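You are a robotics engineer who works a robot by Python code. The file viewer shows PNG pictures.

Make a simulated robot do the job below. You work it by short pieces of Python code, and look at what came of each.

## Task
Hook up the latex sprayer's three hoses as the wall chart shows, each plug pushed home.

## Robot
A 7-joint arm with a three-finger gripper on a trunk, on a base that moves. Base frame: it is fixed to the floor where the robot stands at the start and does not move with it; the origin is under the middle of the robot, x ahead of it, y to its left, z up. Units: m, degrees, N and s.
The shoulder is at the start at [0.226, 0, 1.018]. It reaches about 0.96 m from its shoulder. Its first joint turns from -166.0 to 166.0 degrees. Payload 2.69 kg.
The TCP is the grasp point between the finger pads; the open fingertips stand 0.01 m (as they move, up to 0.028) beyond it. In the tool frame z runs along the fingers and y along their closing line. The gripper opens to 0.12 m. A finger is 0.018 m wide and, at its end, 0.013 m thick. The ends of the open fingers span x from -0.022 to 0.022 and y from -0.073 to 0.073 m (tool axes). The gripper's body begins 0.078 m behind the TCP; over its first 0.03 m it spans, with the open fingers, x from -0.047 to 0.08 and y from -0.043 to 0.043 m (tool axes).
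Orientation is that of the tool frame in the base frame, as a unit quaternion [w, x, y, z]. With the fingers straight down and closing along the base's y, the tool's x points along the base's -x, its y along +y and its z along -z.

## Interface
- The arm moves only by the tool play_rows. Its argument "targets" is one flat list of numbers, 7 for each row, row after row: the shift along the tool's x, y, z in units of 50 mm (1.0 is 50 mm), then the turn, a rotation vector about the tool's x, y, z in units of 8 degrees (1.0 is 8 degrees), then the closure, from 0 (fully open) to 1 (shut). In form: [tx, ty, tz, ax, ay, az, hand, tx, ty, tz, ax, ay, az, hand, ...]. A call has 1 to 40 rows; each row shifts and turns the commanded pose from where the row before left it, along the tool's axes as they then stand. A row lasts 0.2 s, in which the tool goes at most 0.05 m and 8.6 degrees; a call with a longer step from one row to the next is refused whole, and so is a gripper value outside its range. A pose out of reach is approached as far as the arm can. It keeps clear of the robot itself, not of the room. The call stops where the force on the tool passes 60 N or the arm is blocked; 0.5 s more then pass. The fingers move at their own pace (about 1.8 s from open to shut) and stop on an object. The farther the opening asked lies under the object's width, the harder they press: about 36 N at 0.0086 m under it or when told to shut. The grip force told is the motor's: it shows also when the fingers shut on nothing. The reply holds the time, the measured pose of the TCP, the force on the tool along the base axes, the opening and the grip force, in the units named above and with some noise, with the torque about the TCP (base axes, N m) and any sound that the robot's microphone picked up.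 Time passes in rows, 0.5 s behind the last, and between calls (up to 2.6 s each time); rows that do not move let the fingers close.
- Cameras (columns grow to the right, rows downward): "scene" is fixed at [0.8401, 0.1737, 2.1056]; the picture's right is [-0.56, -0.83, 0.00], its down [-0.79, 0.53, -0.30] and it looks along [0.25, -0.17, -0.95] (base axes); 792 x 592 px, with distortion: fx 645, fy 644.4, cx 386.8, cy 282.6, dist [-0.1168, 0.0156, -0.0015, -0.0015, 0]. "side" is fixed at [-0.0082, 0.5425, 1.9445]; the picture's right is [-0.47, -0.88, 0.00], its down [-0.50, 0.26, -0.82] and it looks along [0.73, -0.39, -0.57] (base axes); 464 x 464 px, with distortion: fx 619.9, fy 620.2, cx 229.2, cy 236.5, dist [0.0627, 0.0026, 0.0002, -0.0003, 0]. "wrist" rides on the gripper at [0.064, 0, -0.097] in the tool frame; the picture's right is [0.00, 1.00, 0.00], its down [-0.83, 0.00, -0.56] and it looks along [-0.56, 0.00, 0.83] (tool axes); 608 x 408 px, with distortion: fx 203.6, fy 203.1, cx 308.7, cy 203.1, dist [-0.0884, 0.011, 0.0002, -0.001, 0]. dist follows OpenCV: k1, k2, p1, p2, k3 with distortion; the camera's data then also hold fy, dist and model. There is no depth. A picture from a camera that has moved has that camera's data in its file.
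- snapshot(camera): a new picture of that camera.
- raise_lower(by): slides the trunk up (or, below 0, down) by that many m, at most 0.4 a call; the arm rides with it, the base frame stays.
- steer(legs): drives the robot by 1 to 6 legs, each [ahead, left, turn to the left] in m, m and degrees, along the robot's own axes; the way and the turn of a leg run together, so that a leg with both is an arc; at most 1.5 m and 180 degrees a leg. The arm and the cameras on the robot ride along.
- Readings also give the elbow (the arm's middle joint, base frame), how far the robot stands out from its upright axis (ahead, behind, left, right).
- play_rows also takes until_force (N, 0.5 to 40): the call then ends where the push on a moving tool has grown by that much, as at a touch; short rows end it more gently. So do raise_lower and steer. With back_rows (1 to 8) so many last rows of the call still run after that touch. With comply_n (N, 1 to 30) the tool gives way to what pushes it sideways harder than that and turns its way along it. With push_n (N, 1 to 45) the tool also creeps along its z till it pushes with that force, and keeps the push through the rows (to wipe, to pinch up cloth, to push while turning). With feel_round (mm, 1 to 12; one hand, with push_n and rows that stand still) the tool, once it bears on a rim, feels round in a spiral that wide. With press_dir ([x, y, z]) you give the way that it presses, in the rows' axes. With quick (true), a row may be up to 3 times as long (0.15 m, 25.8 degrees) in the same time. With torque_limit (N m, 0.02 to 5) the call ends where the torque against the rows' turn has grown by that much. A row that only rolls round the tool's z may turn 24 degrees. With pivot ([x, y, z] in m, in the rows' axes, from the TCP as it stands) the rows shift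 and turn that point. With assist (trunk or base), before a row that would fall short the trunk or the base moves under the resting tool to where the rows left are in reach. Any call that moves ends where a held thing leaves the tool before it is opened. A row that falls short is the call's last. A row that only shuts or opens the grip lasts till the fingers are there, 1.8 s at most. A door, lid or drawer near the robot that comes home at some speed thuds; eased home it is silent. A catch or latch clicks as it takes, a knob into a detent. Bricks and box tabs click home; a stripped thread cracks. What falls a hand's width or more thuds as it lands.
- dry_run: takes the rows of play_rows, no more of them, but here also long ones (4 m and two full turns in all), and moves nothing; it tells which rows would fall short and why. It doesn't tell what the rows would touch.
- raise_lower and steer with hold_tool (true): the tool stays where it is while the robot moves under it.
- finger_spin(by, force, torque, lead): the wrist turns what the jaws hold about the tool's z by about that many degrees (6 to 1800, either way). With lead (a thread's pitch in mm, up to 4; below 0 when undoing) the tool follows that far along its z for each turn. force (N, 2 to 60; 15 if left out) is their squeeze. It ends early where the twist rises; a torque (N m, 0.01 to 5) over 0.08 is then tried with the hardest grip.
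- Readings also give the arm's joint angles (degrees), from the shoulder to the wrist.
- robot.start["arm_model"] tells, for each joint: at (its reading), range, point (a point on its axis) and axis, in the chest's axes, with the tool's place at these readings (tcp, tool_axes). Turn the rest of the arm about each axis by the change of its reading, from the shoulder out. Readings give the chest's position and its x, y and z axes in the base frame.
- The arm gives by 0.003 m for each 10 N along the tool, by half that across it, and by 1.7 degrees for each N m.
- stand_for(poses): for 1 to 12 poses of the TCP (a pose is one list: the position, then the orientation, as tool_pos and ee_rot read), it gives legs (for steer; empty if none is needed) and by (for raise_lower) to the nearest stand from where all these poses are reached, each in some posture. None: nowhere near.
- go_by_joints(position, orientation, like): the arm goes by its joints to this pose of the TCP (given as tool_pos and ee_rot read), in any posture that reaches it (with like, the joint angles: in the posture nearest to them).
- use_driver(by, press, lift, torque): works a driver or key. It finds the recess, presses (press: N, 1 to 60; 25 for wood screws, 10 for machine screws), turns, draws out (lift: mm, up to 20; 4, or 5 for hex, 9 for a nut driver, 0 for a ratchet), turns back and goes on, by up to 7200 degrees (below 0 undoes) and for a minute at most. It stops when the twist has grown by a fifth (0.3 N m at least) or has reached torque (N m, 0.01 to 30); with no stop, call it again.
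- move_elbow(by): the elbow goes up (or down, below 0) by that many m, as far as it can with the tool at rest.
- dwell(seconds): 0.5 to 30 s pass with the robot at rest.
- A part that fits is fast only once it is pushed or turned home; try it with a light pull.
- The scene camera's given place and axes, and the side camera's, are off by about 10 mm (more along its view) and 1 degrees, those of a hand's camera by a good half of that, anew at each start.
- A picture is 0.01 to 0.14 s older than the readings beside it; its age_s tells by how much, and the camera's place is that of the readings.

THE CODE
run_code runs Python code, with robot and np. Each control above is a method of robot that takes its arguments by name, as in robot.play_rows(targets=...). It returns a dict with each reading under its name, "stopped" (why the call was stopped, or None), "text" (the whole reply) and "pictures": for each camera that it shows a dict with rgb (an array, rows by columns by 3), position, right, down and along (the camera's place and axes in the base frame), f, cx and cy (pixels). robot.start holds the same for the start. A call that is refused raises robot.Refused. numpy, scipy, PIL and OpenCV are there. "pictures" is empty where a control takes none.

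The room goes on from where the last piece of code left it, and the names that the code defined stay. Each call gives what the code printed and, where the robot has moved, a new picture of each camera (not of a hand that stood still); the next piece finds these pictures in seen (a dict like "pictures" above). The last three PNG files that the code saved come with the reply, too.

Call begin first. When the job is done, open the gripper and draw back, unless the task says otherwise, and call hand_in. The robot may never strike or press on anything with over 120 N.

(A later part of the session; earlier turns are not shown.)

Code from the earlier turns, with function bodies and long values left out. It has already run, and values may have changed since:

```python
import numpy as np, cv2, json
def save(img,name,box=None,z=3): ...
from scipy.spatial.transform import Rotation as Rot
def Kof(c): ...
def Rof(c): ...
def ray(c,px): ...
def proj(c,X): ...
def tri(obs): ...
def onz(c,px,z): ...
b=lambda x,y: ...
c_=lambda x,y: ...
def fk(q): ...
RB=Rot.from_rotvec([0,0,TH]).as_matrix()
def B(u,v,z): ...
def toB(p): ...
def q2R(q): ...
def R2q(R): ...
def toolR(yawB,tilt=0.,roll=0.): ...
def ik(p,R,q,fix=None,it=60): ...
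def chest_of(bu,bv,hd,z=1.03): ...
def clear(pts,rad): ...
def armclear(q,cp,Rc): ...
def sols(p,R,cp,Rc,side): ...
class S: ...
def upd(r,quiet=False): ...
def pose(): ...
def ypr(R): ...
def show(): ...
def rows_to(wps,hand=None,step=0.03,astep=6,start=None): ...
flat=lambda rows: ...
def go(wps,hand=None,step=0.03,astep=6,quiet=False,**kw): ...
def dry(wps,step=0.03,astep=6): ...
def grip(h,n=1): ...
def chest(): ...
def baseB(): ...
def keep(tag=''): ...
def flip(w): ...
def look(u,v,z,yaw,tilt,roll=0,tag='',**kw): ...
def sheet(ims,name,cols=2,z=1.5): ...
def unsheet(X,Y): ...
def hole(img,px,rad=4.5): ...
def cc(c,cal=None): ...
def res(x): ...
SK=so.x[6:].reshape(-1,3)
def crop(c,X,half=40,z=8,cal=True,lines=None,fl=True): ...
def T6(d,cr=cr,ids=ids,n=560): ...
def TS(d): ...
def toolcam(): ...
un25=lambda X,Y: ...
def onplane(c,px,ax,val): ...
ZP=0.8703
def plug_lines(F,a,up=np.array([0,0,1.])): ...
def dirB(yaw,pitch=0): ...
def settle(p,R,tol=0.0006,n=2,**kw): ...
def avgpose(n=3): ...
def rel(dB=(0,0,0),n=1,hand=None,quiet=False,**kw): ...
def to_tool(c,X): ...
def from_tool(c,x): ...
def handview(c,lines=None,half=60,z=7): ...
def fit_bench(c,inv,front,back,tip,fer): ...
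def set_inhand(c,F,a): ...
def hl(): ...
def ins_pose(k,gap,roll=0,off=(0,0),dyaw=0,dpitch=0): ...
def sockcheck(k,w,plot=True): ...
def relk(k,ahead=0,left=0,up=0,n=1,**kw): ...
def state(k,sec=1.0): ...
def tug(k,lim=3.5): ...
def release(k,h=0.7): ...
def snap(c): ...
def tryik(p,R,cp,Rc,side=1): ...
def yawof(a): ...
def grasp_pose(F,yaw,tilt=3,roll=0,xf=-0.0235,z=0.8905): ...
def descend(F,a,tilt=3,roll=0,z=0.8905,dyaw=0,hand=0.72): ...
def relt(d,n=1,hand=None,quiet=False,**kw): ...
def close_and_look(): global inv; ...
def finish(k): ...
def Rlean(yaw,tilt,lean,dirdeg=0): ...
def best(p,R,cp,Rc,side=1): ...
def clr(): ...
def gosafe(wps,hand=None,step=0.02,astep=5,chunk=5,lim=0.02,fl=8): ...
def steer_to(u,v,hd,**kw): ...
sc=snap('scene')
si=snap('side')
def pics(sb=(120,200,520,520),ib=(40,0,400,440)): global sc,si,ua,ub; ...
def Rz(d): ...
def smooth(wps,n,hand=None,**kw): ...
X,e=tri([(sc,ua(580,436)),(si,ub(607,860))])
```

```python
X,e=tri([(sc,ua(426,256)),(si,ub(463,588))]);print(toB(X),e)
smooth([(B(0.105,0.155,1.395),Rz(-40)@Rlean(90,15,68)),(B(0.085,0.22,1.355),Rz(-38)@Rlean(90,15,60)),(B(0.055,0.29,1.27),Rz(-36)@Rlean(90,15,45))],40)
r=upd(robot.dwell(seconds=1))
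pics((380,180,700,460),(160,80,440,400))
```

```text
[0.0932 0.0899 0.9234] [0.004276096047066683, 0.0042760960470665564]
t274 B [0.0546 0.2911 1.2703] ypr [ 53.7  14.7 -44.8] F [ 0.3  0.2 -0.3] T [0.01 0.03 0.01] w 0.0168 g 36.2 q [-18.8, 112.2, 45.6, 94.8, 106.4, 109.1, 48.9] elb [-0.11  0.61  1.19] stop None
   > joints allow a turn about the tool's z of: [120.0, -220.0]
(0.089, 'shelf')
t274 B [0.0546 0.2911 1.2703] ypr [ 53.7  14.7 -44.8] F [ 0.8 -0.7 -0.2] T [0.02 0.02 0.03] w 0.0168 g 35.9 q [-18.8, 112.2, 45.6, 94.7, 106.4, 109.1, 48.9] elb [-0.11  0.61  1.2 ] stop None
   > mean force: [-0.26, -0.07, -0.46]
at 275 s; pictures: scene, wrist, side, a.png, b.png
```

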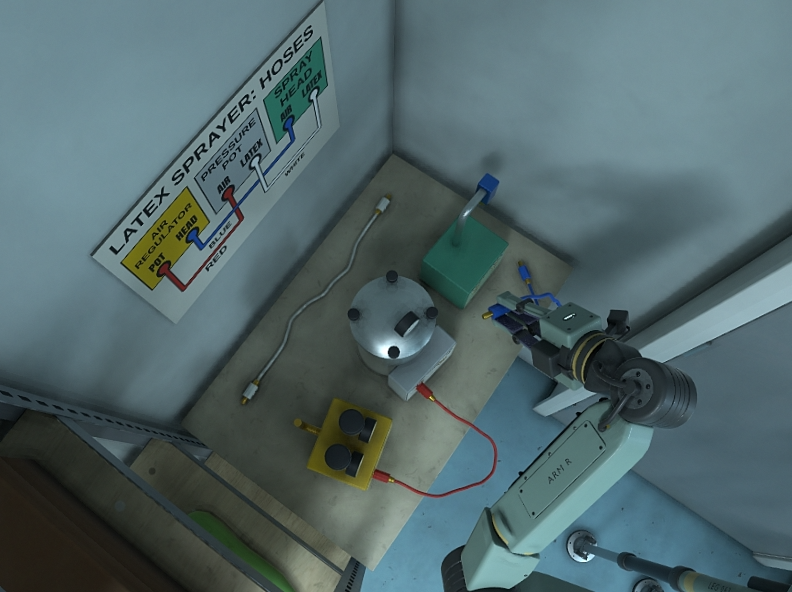

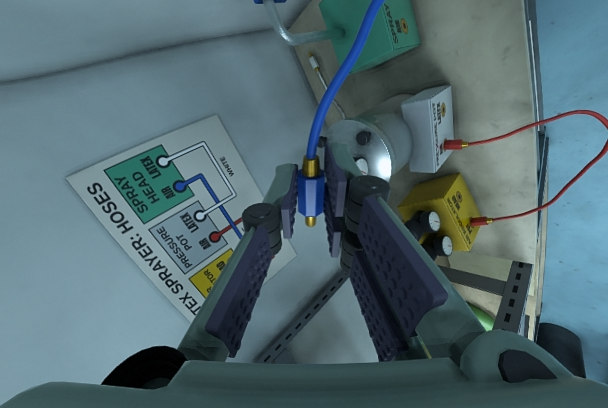

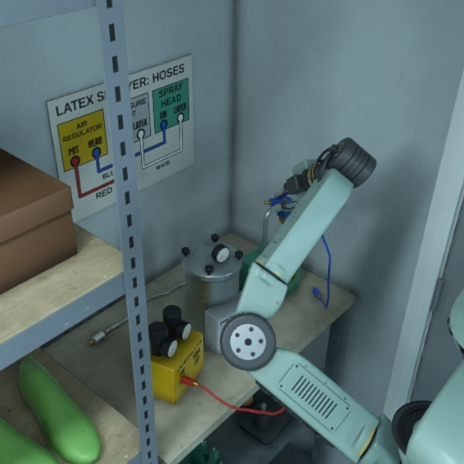

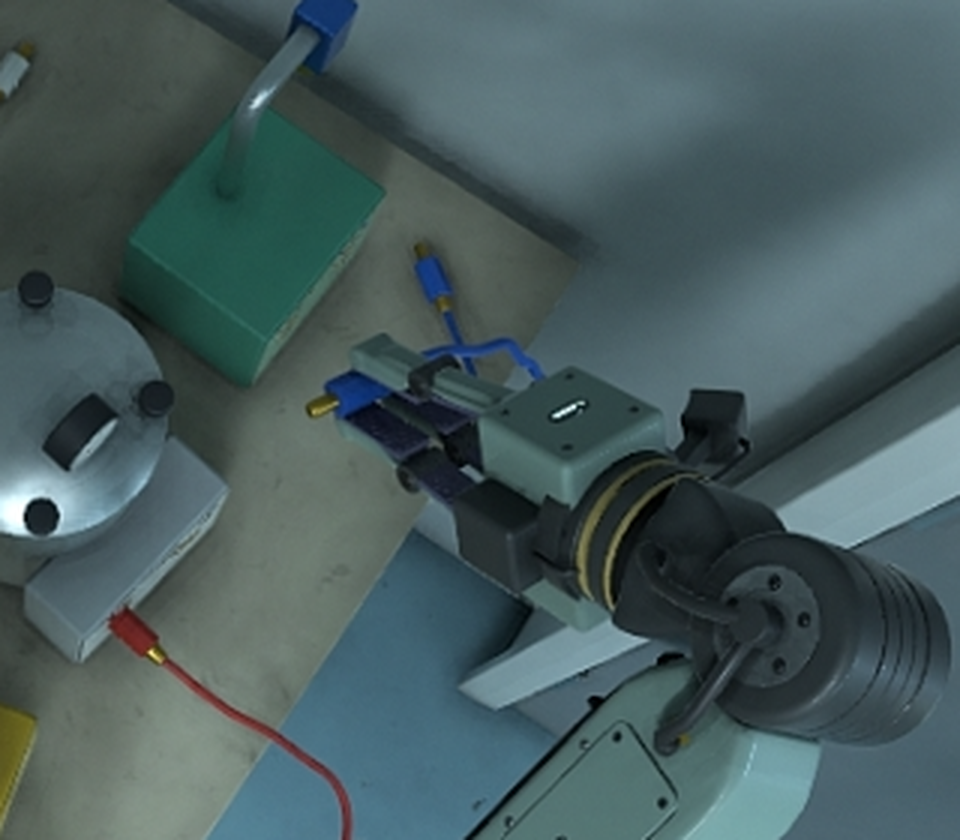

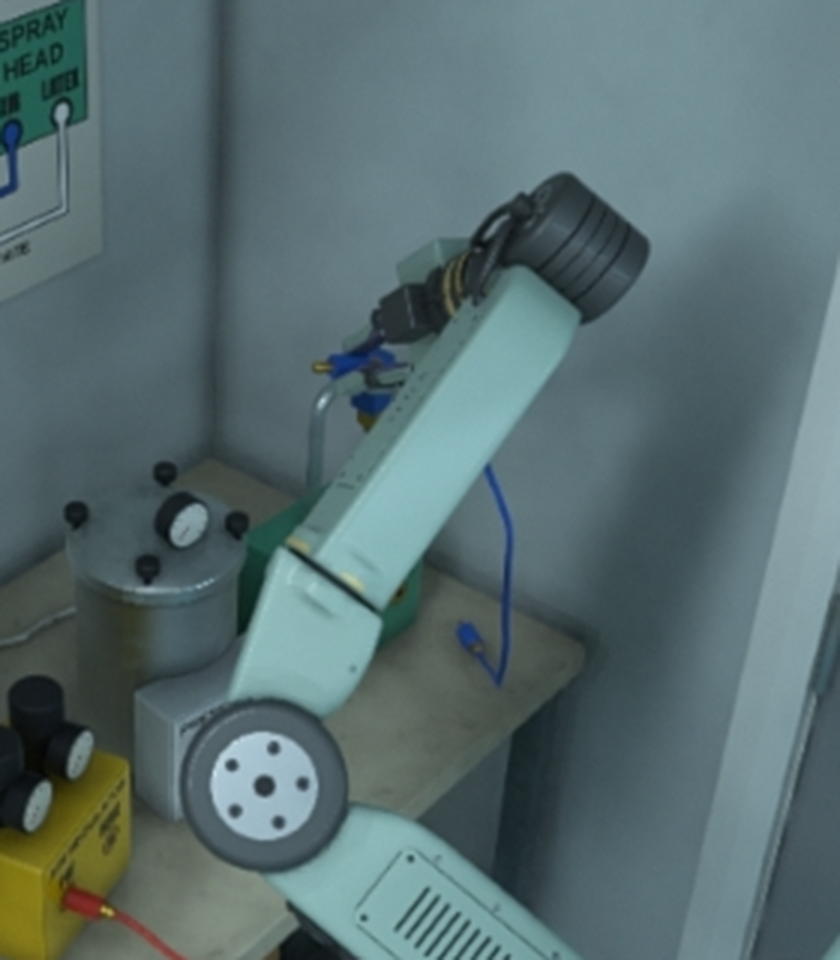

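```python
smooth([(B(0.05,0.40,1.14),Rz(-40)@Rlean(90,15,20)),(B(0.045,0.48,1.03),toolR(35,8))],40)
r=upd(robot.dwell(seconds=1))
pics((360,200,660,540),(140,160,440,440))
```

```text
t283 B [0.0435 0.4804 1.0328] ypr [35.3  8.3 -0. ] F [-0.1  0.9 -0.2] T [-0.02  0.02 -0.02] w 0.0168 g 36.1 q [-47.4, 110.4, 71.0, 103.6, 73.4, 103.3, 84.5] elb [-0.17  0.75  1.17] stop None
   > joints allow a turn about the tool's z of: [90.0, -260.0]
(0.063, 'shelf')
t284 B [0.0436 0.4803 1.0329] ypr [35.3  8.2 -0.1] F [-0.9 -0.3 -0.7] T [-0.02  0.02  0.05] w 0.0168 g 36.1 q [-47.3, 110.4, 71.0, 103.6, 73.5, 103.3, 84.5] elb [-0.17  0.75  1.17] stop None
   > mean force: [0.03, -0.11, -0.49]
at 284 s; pictures: scene, wrist, side, a.png, b.png
```

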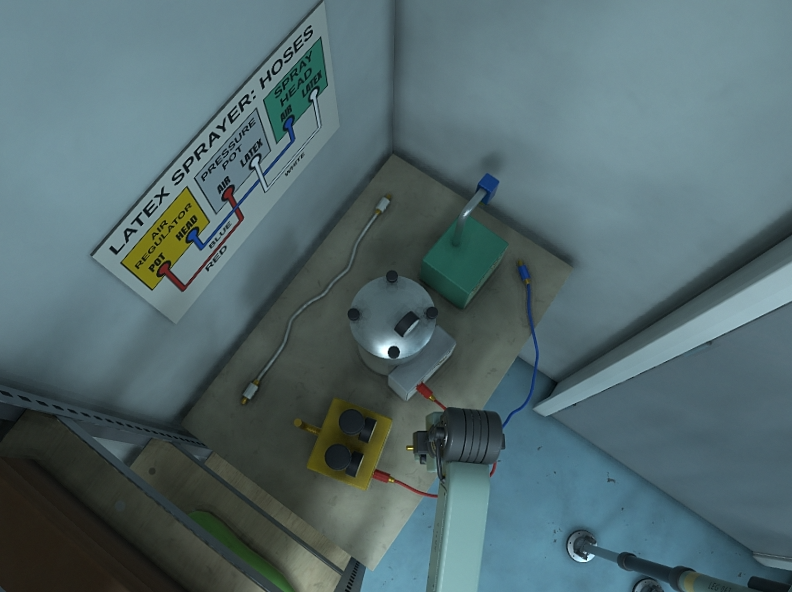

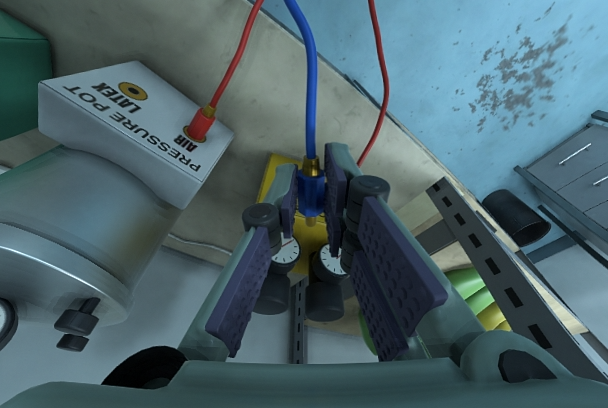

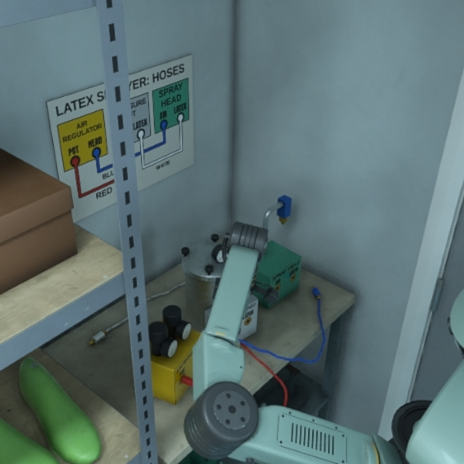

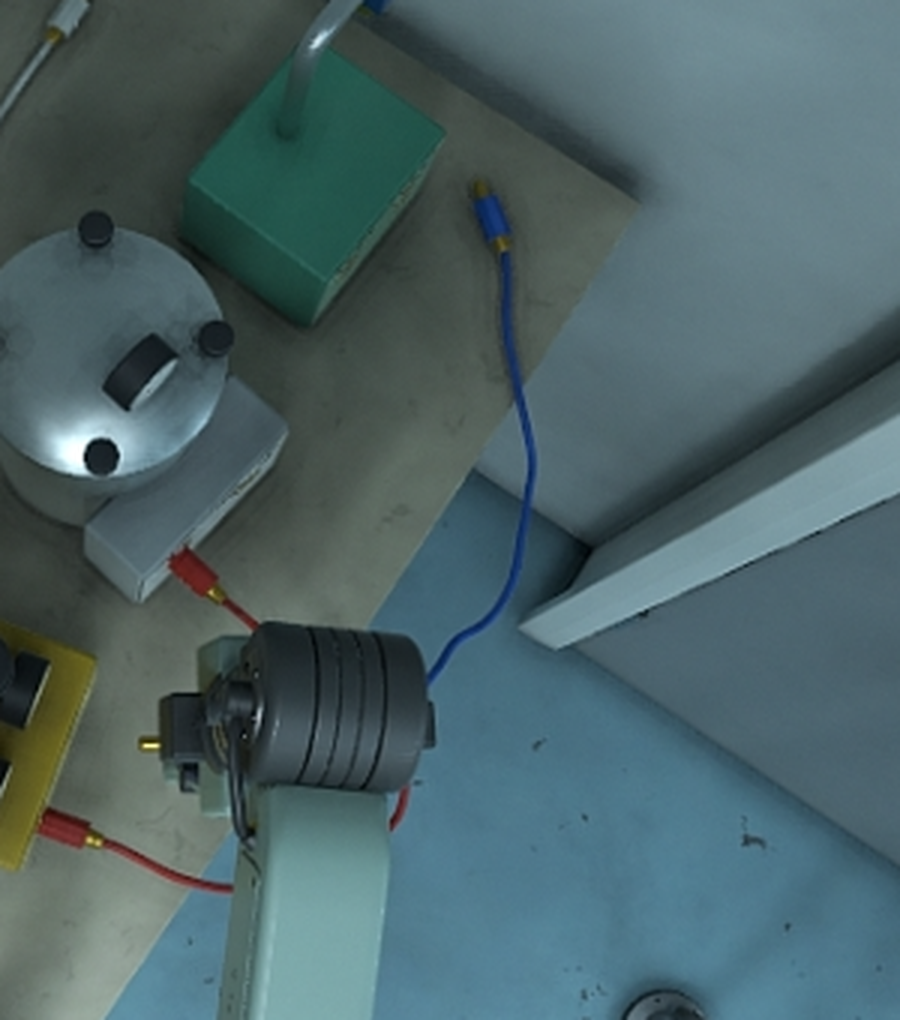

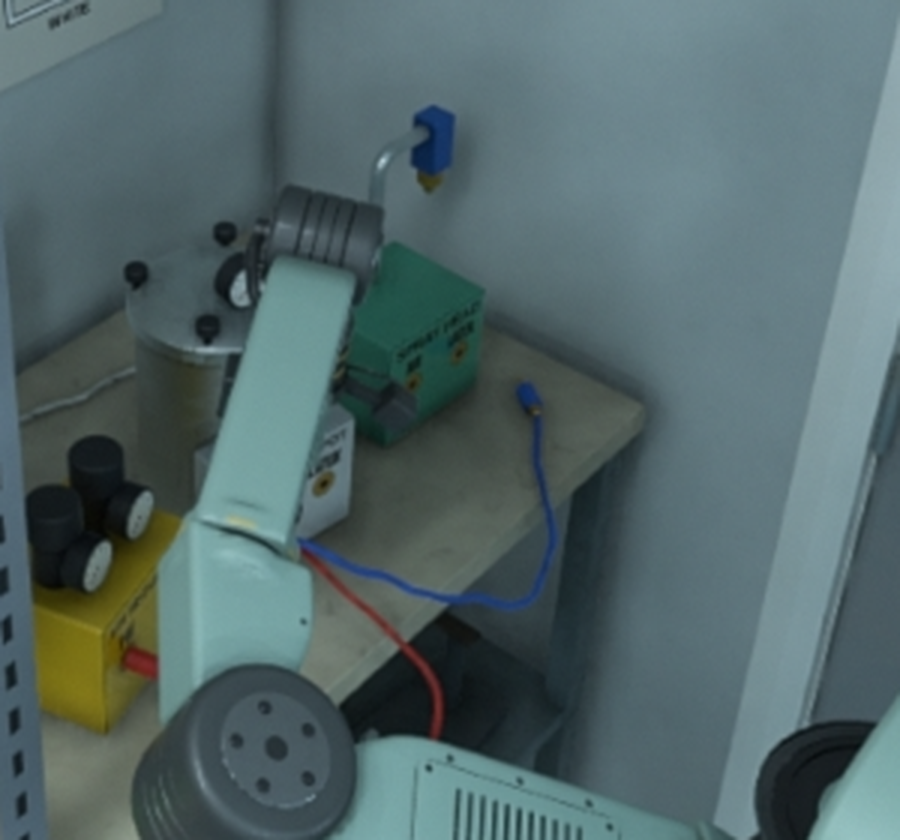

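```python
def mapcheck(w,ks):
    c2=cc(w)
    for k in ks:
        px0=proj(c2,SK[k-1])[0];px,rr=hole(w['rgb'],px0,7);print('S',k,'pred',px0.round(1),'seen-pred',np.round(np.array(px)-px0,1),'r',round(rr,1))
w=keep('x');mapcheck(w,[4])
pi_,Ri=ins_pose(2,0.038)
smooth([(pi_+[0,0,0.02],Ri),(pi_,Ri)],25)
state(2);w=keep('s2pre');sockcheck(2,w);mapcheck(w,[4])
sheet([handview(w,hl(),70,6)[0],handview(w,None,70,6)[0]],'a.png',2,1)
```

```text
S 4 pred [133.7  90. ] seen-pred [-0.6  0.4] r 3.8
t289 B [0.0574 0.4896 0.9348] ypr [14.8  2.8  0.1] F [-1.5  0.4 -0.9] T [-0.01  0.01  0.02] w 0.0168 g 36.0 q [-48.5, 99.7, 77.4, 106.0, 79.8, 98.4, 106.4] elb [-0.16  0.77  1.1 ] stop None
   > joints allow a turn about the tool's z of: [60.0, -280.0]
(0.023, 'regtop')
gap 0.0359 left 0.0009 up -0.0021 | force along -0.0 left -0.0 up -0.1 | w 0.0168
px pred [309.3976 245.8726] seen [310.2 246.8] r 4.9 | seen-model [-0.0002  0.0006  0.001 ]
tip->seen socket: ahead 0.0210 left -0.0003 up 0.0027 | model: left -0.0009 up 0.0017 | yaw err -0.2 pitch -0.1
S 4 pred [ 72.8 196.5] seen-pred [1.7 0.8] r 5.7
at 290 s; pictures: scene, wrist, side, a.png
```

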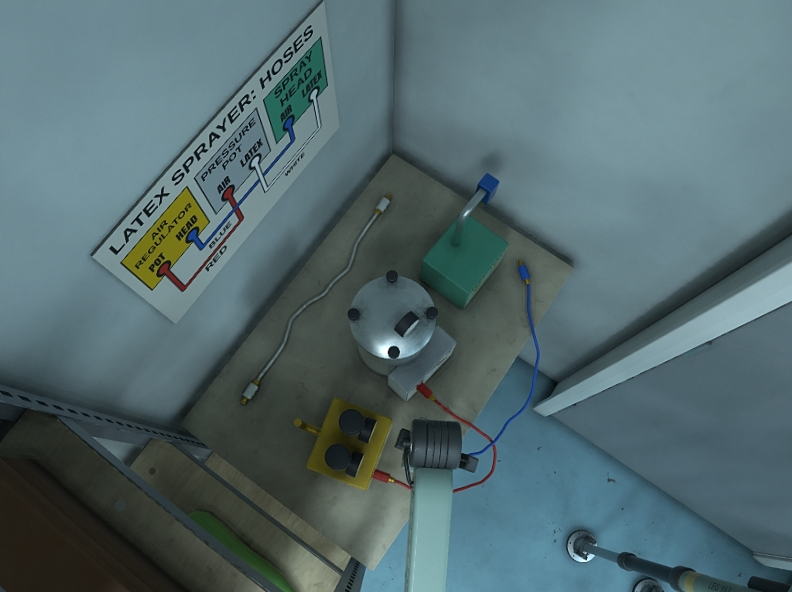

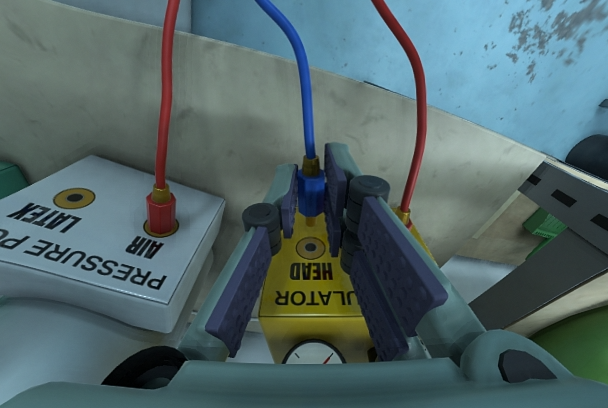

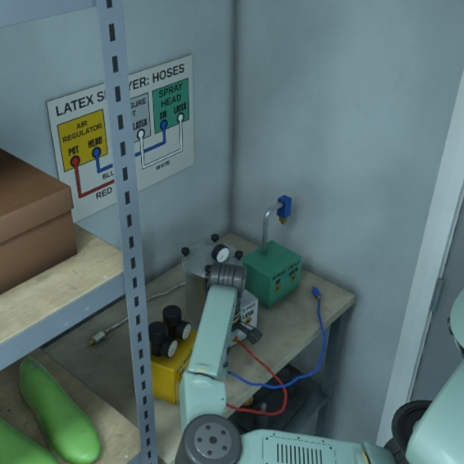

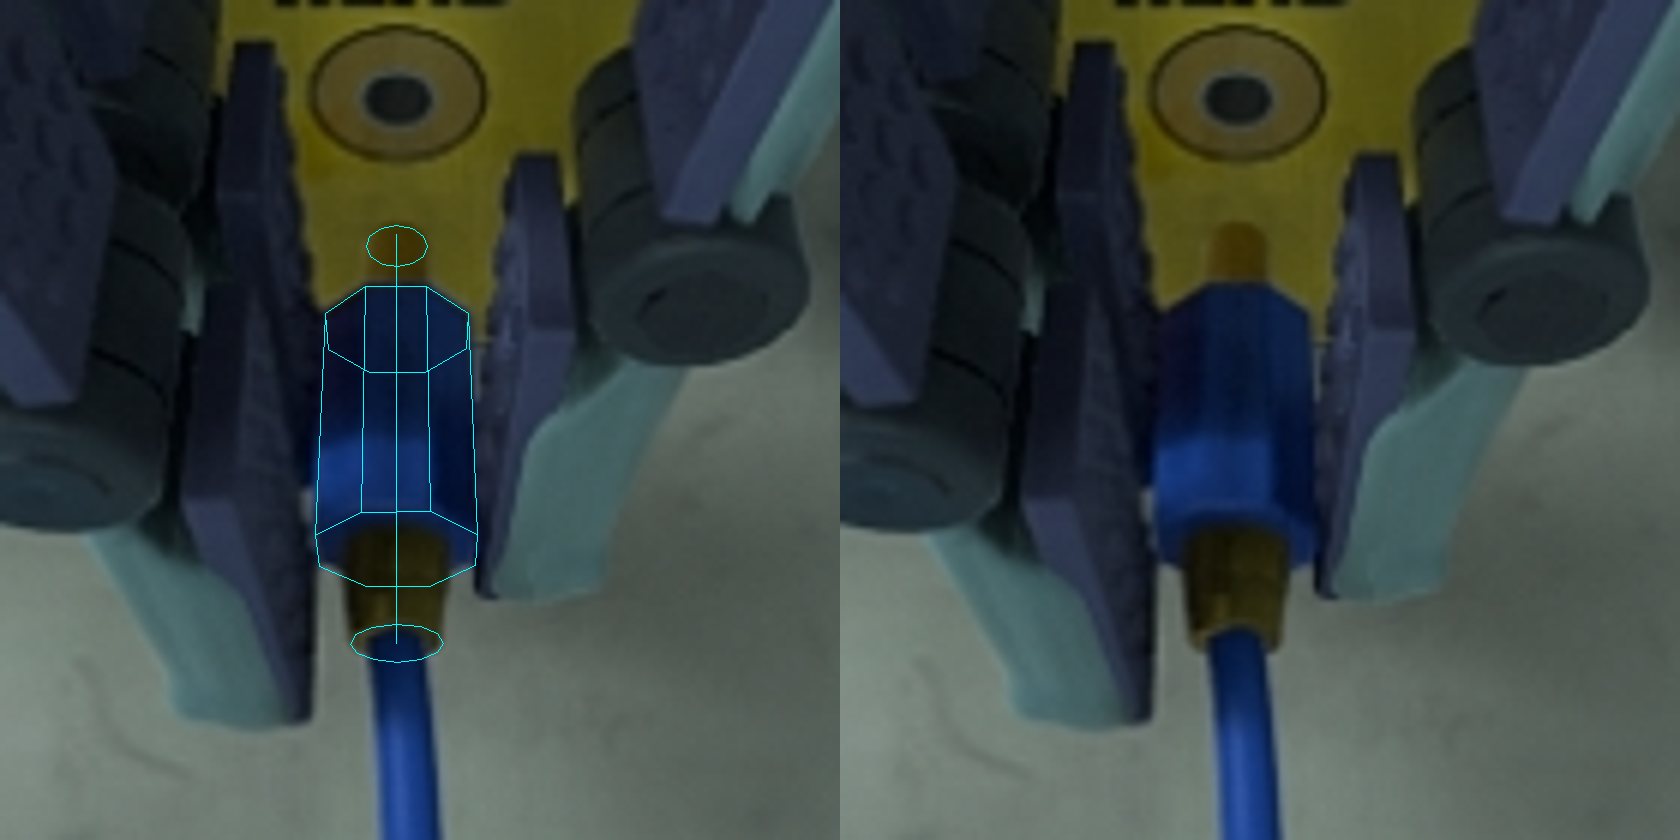

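```python
def ease_in(k,left,up):
    relk(k,0.015,left,up,4,quiet=True)
    state(k);w=keep('near');sockcheck(k,w);i1=handview(w,None,70,6)[0]
    r=relk(k,0.023,0,0,23,until_force=6)
    g,f=state(k);w=keep('in');sheet([i1,handview(w,None,70,6)[0]],'a.png',2,1);return g,f
ease_in(2,-0.0002,0.0022)
```

```text
gap 0.0225 left -0.0001 up -0.0000 | force along -0.3 left 0.2 up -0.1 | w 0.0168
px pred [310.9664 231.1481] seen [310.5 232.9] r 5.0 | seen-model [ 0.0001 -0.0003  0.0018]
tip->seen socket: ahead 0.0073 left 0.0000 up 0.0012 | model: left 0.0004 up -0.0006 | yaw err -0.2 pitch -0.1
t296 B [0.0872 0.4971 0.938 ] ypr [14.8  2.7  0.1] F [ 0.1  0.9 -2.6] T [-0.    0.05 -0.01] w 0.0168 g 35.9 q [-46.3, 99.8, 78.4, 99.4, 80.8, 98.6, 110.9] elb [-0.16  0.76  1.11] stop stopped in row 20: the force on the tool changed by as much as was asked; the commanded pose now lies on the row's line, as far along as the tool got
   > joints allow a turn about the tool's z of: [60.0, -290.0]
   > stopped in row 20: the force on the tool changed by as much as was asked; the commanded pose now lies on the row's line, as far along as the tool got
gap 0.0050 left 0.0001 up 0.0009 | force along 2.2 left 0.4 up -3.9 | w 0.0168
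at 297 s; pictures: scene, wrist, side, a.png
```

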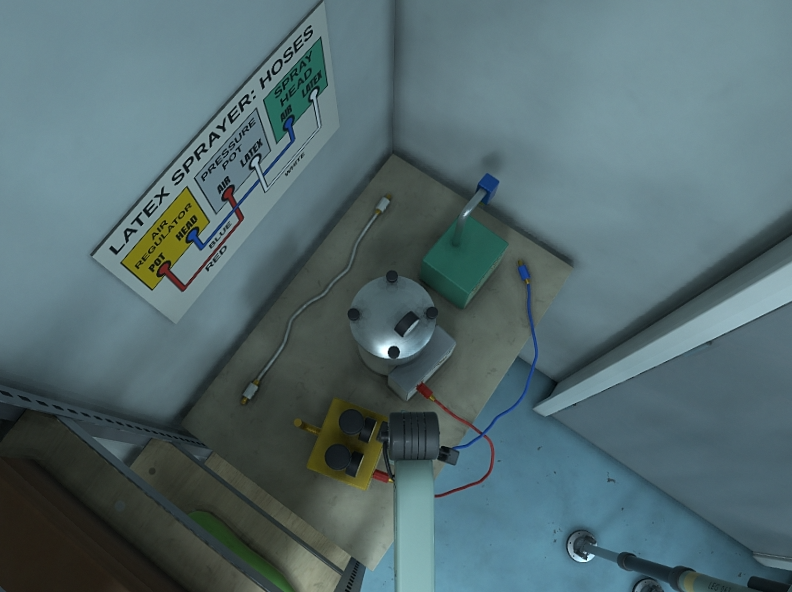

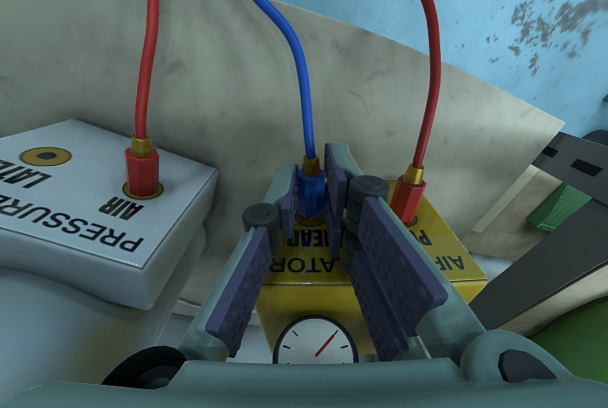

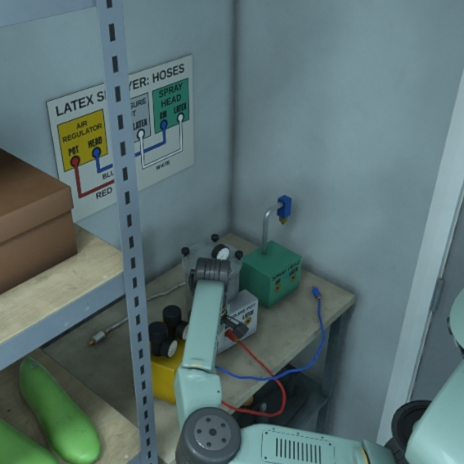

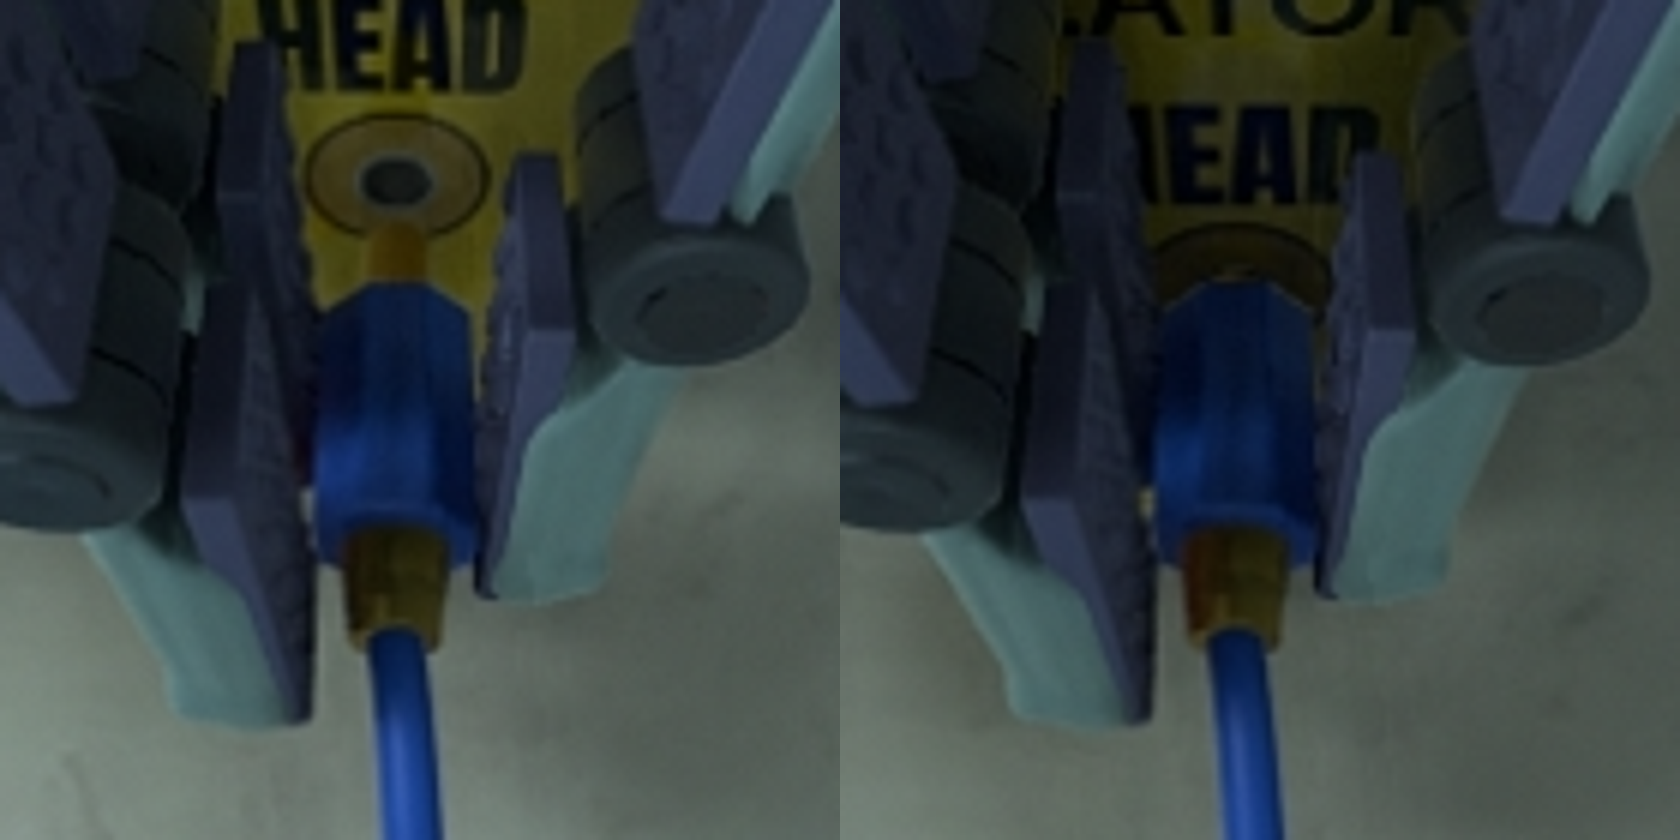

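```python
def push_home(k,f):
    relk(k,0,float(np.clip(f[1]/4000,-.001,.001)),float(np.clip(f[2]/4000,-.001,.001)),1,quiet=True)
    r=relk(k,0.011,0,0,22,until_force=25);sn='snap' in r['text']
    g,f=state(k);w=keep('home');i1=handview(w,None,70,6)[0]
    ok=False
    if sn and g<0.001: ok=finish(k)
    w=keep('done');sheet([i1,handview(w,None,70,6)[0]],'a.png',2,1);return ok
ok=push_home(2,[2.2,0.4,-3.9]);print(ok)
sc=snap('scene');save(sc['rgb'],'b.png',(440,220,600,420),5)
```

```text
t302 B [0.0936 0.4977 0.938 ] ypr [14.4  2.   0.1] F [-13.   -1.4  -2.8] T [-0.07  0.29 -0.01] w 0.0168 g 35.9 q [-45.5, 99.8, 78.8, 97.4, 80.5, 99.0, 112.4] elb [-0.15  0.76  1.11] stop None
   > joints allow a turn about the tool's z of: [60.0, -290.0]
   > heard: snap
gap -0.0010 left -0.0010 up 0.0006 | force along -12.9 left 2.4 up -3.0 | w 0.0168
gap -0.0010 left -0.0010 up 0.0005 | force along -1.2 left 2.4 up -3.0 | w 0.0168
gap -0.0010 left -0.0010 up 0.0005 | force along -1.6 left 2.0 up -3.4 | w 0.0168
gap -0.0010 left -0.0012 up 0.0006 | force along 2.4 left 1.4 up -2.8 | w 0.0168
gap -0.0010 left -0.0011 up 0.0005 | force along 2.5 left 1.1 up -0.7 | w 0.0168
gap -0.0006 left -0.0008 up 0.0001 | force along 5.5 left -0.7 up -1.1 | w 0.0168
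gap -0.0006 left -0.0008 up 0.0001 | force along -2.7 left 0.4 up -2.4 | w 0.0168
t312 B [0.0933 0.4984 0.9374] ypr [14.6  2.8  0.1] F [-3.  -1.6 -0.7] T [-0.01  0.06  0.04] w 0.0359 g 0.2 q [-45.8, 99.9, 78.7, 98.2, 81.1, 98.6, 111.8] elb [-0.15  0.76  1.1 ] stop None
   > mean force: [-1.3, -2.19, -0.86]
   > joints allow a turn about the tool's z of: [60.0, -290.0]
t314 B [0.077  0.4932 0.9817] ypr [14.9  3.   0.2] F [ 0.2 -0.8 -0.6] T [0.04 0.01 0.01] w 0.0359 g 0.0 q [-47.0, 106.4, 77.0, 98.5, 74.5, 99.0, 111.1] elb [-0.16  0.76  1.14] stop None
   > joints allow a turn about the tool's z of: [60.0, -290.0]
True
at 314 s; pictures: scene, wrist, side, a.png, b.png
```

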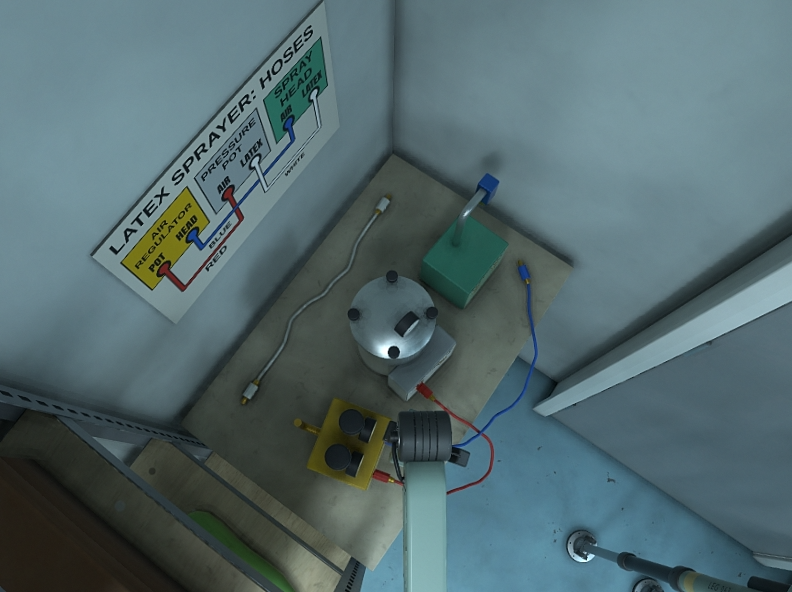

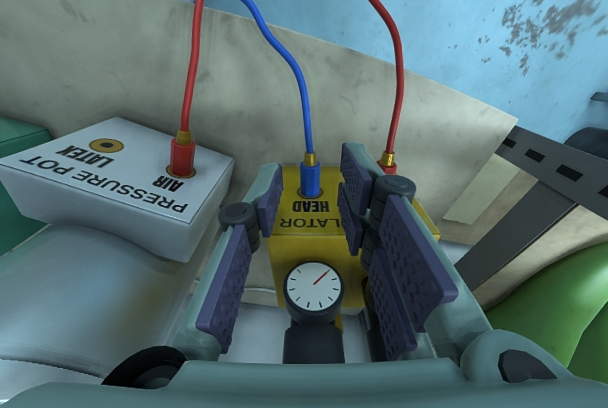

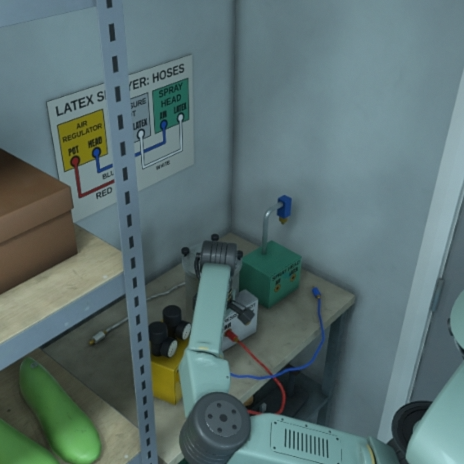

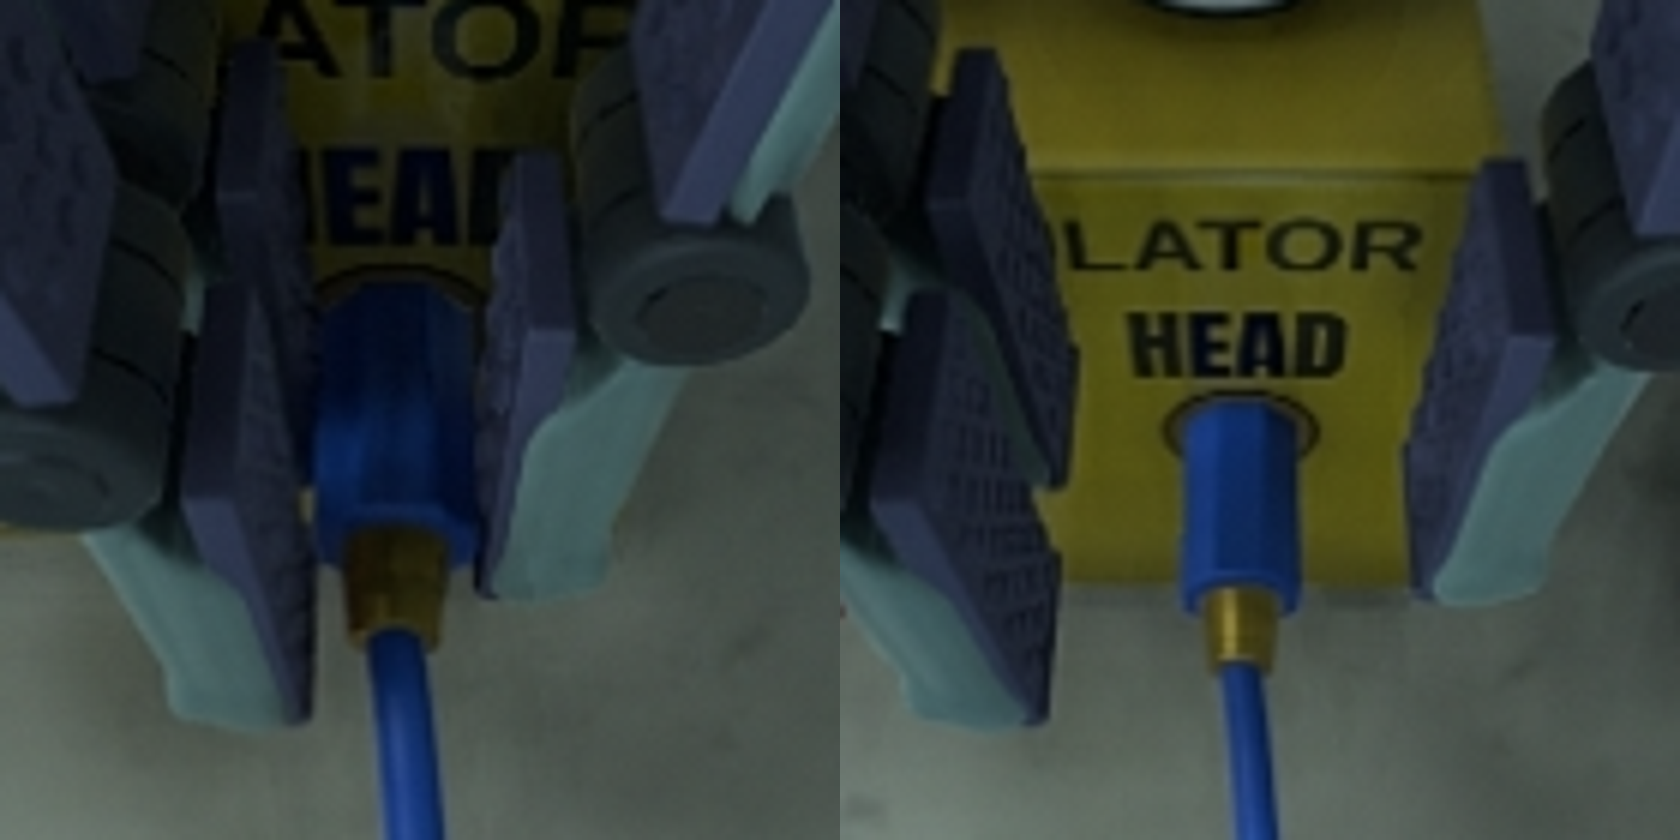

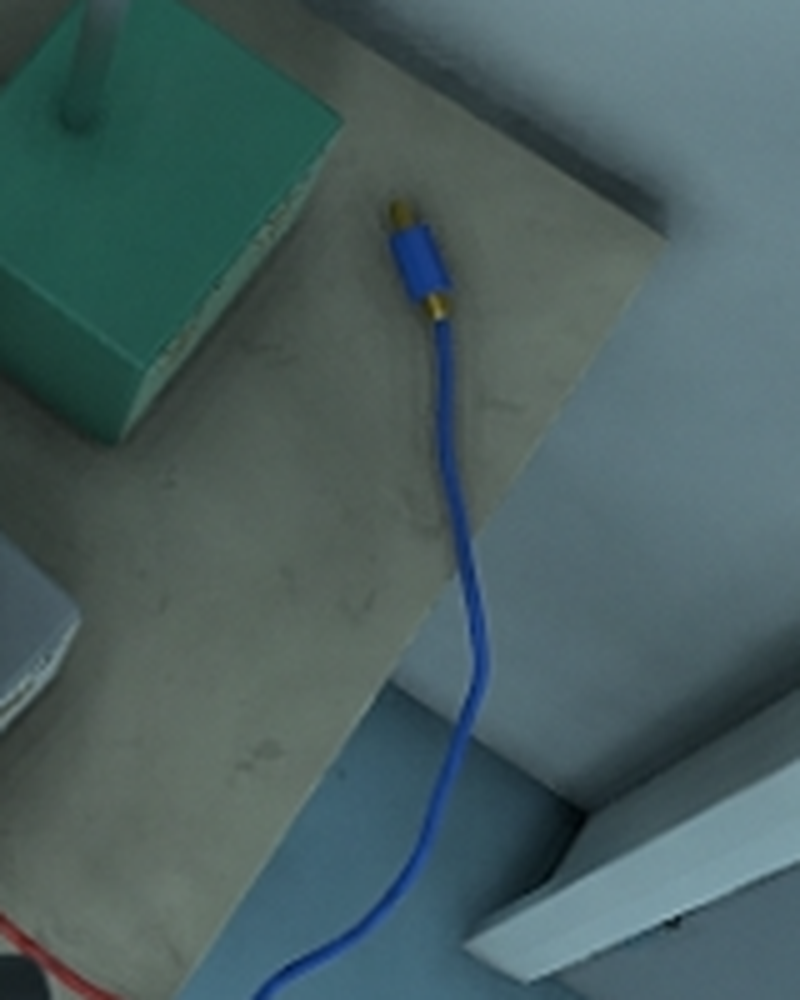

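```python
def scene_plug(sc,box,z,front,tip,fer):
    u=lambda p:onz(sc,(box[0]+(p[0]+0.5)/z-0.5,box[1]+(p[1]+0.5)/z-0.5),ZP)
    a=u(tip)-u(fer);a/=np.linalg.norm(a);F=u(front)+RB@np.array([-0.002,-0.002,0]);print('F',toB(F),'yaw',yawof(a));return F,a
F,a=scene_plug(sc,(440,220),5,(409,229),(400,207),(441,320))
pg,Rg,zz=grasp_pose(F,yawof(a),3,0);print(toB(pg))
cp,Rc=chest();print(best(pg,Rg,cp,Rc))
ok=gosafe([(B(0.03,0.44,1.01),toolR(5,3)),(B(0.04,0.2,1.0),toolR(-25,3)),(pg+[0,0,0.085],Rg),(pg+[0,0,0.04],Rg)],step=0.025,chunk=5,lim=0.015)
avgpose(2);show()
w=keep('bl2')
a1,inv=crop(w,F-a*0.012,50,8,lines=plug_lines(F,a));a2,_=crop(w,F-a*0.012,50,8)
sheet([a2,a1],'a.png',2,1)
```

```text
F [0.0892 0.0636 0.8703] yaw -39.26160278449206
[0.069  0.0778 0.8905]
((array([ 18.,  82.,  58.,  59., 117., 109., 151.]), 6, (0.034, 'head'), array([-0.09,  0.39,  1.  ])), (0.034, 'head'))
   [0.031 0.416 1.01 ] [-41. 109.  73. 103.  70. 100. 111.] elb [-0.15  0.72  1.16] (0.063, 'shelf') F 0.7
   [0.035 0.299 1.007] [-23. 109.  77.  94.  72. 100. 119.] elb [-0.1   0.63  1.16] (0.065, 'pot') F 0.7
   [0.041 0.178 1.   ] [ -3. 108.  82.  78.  76. 100. 131.] elb [-0.08  0.52  1.15] (0.092, 'pot') F 0.3
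   [0.07  0.077 0.978] [ 16. 105.  87.  51.  81.  99. 151.] elb [-0.1   0.4   1.13] (0.044, 'right') F 1.7
   [0.067 0.078 0.932] [ 14. 102.  88.  57.  82.  95. 148.] elb [-0.09  0.41  1.11] (0.045, 'right') F 0.8
t321 B [0.0672 0.0777 0.9318] ypr [-39.5   3.1  -0.4] F [ 1.1 -0.5 -0.1] T [-0.01  0.    0.  ] w 0.0359 g 0.1 q [13.9, 101.8, 88.0, 56.8, 82.4, 95.2, 148.4] elb [-0.09  0.41  1.11] stop None
   > mean force: [0.18, -0.29, -0.13]
at 321 s; pictures: scene, wrist, side, a.png
```

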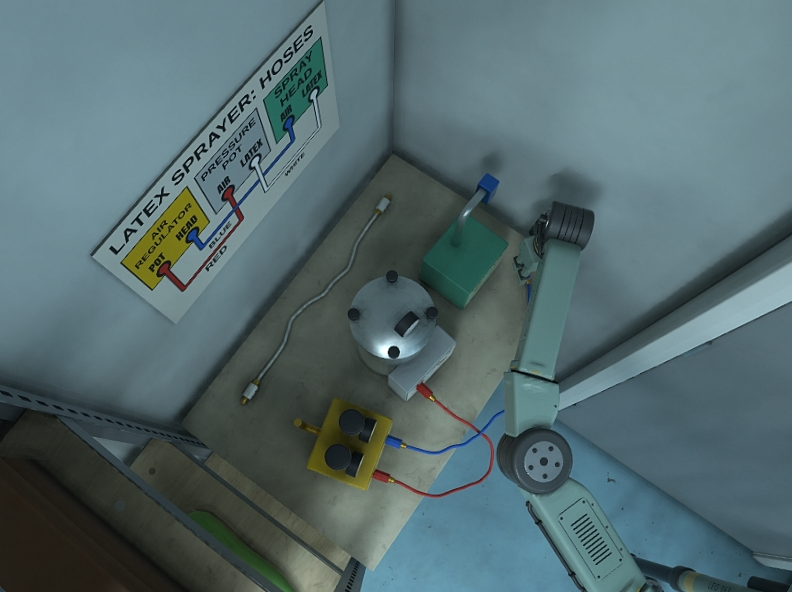

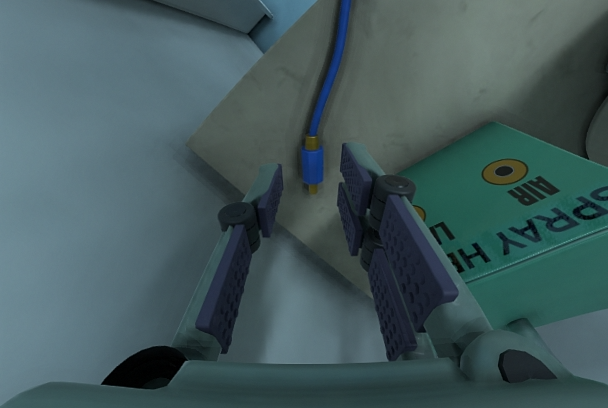

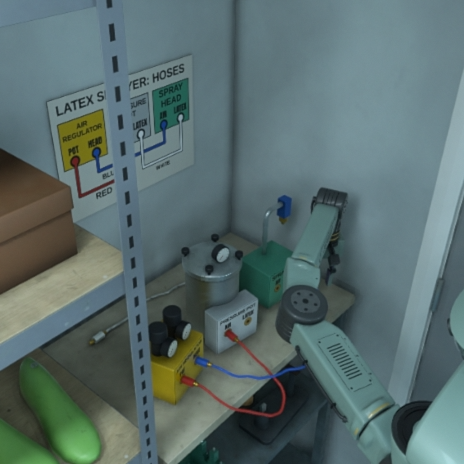

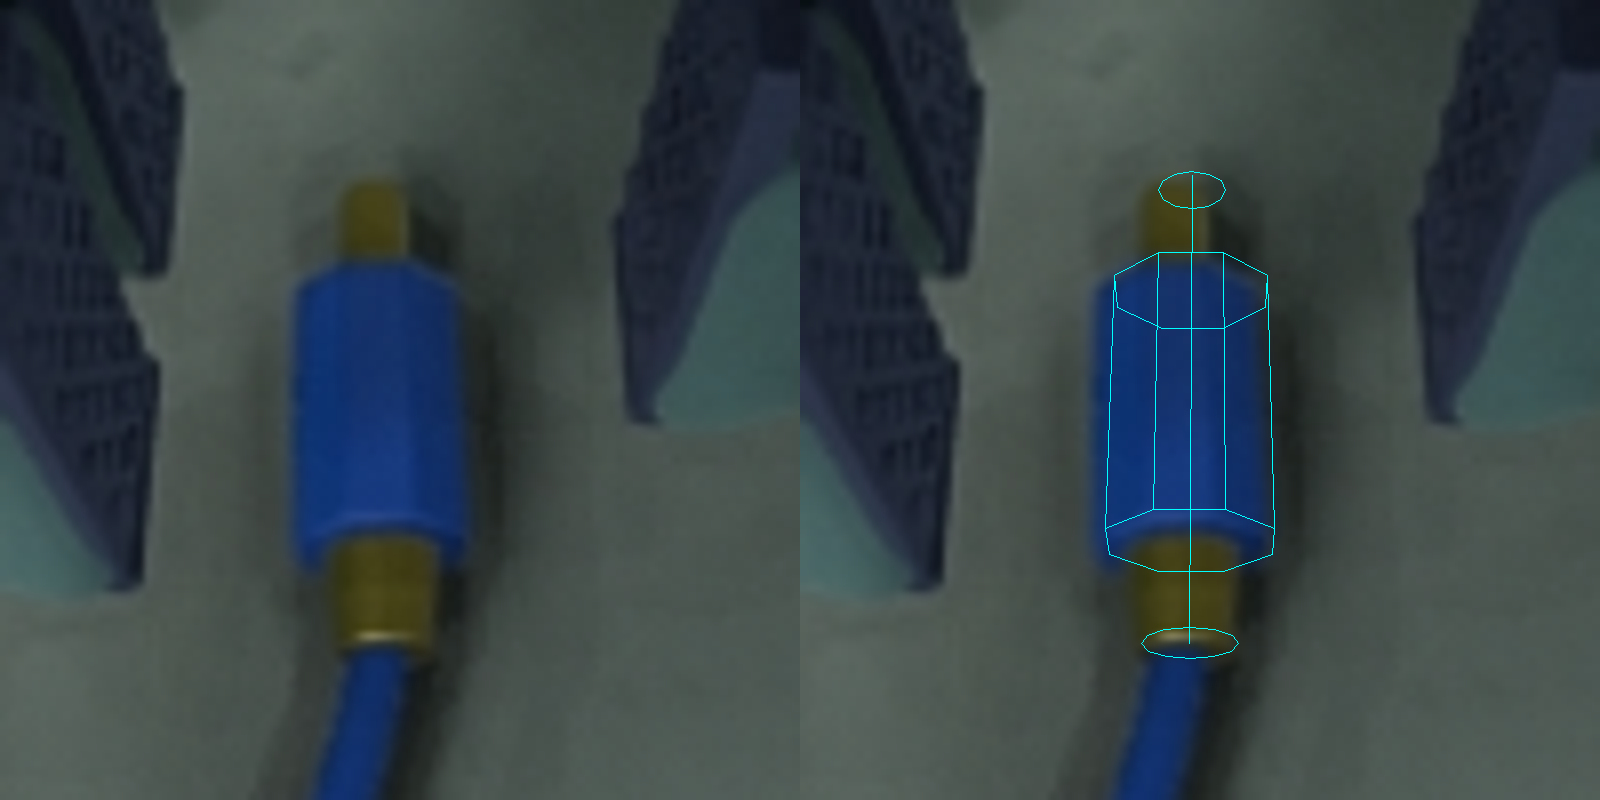

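```python
F,a=fit_bench(w,inv,(376,260),(382,517),(375,200),(383,650))
w=descend(F,a,z=0.8905);print(clr())
a1,inv=handview(w,plug_lines(np.array([-0.0225,0.002,0.0215]),np.array([-0.9987,0.007,0.05]),np.array([0,0,-1.])));sheet([a1],'a.png',1,1)
```

```text
F [0.0893 0.0654 0.8703] yaw -37.870885216736156 len 0.027736585642836185
t326 B [0.0701 0.078  0.8889] ypr [-38.1   3.    0.2] F [-0.8 -0.9  0.8] T [-0.01 -0.02  0.01] w 0.0332 g 0.0 q [13.3, 98.9, 90.0, 58.8, 84.2, 92.2, 146.2] elb [-0.08  0.42  1.09] stop None
   > joints allow a turn about the tool's z of: [20.0, -320.0]
F in tool [-0.0232  0.0016  0.0205]
(0.034, 'head')
at 327 s; pictures: scene, wrist, side, a.png
```

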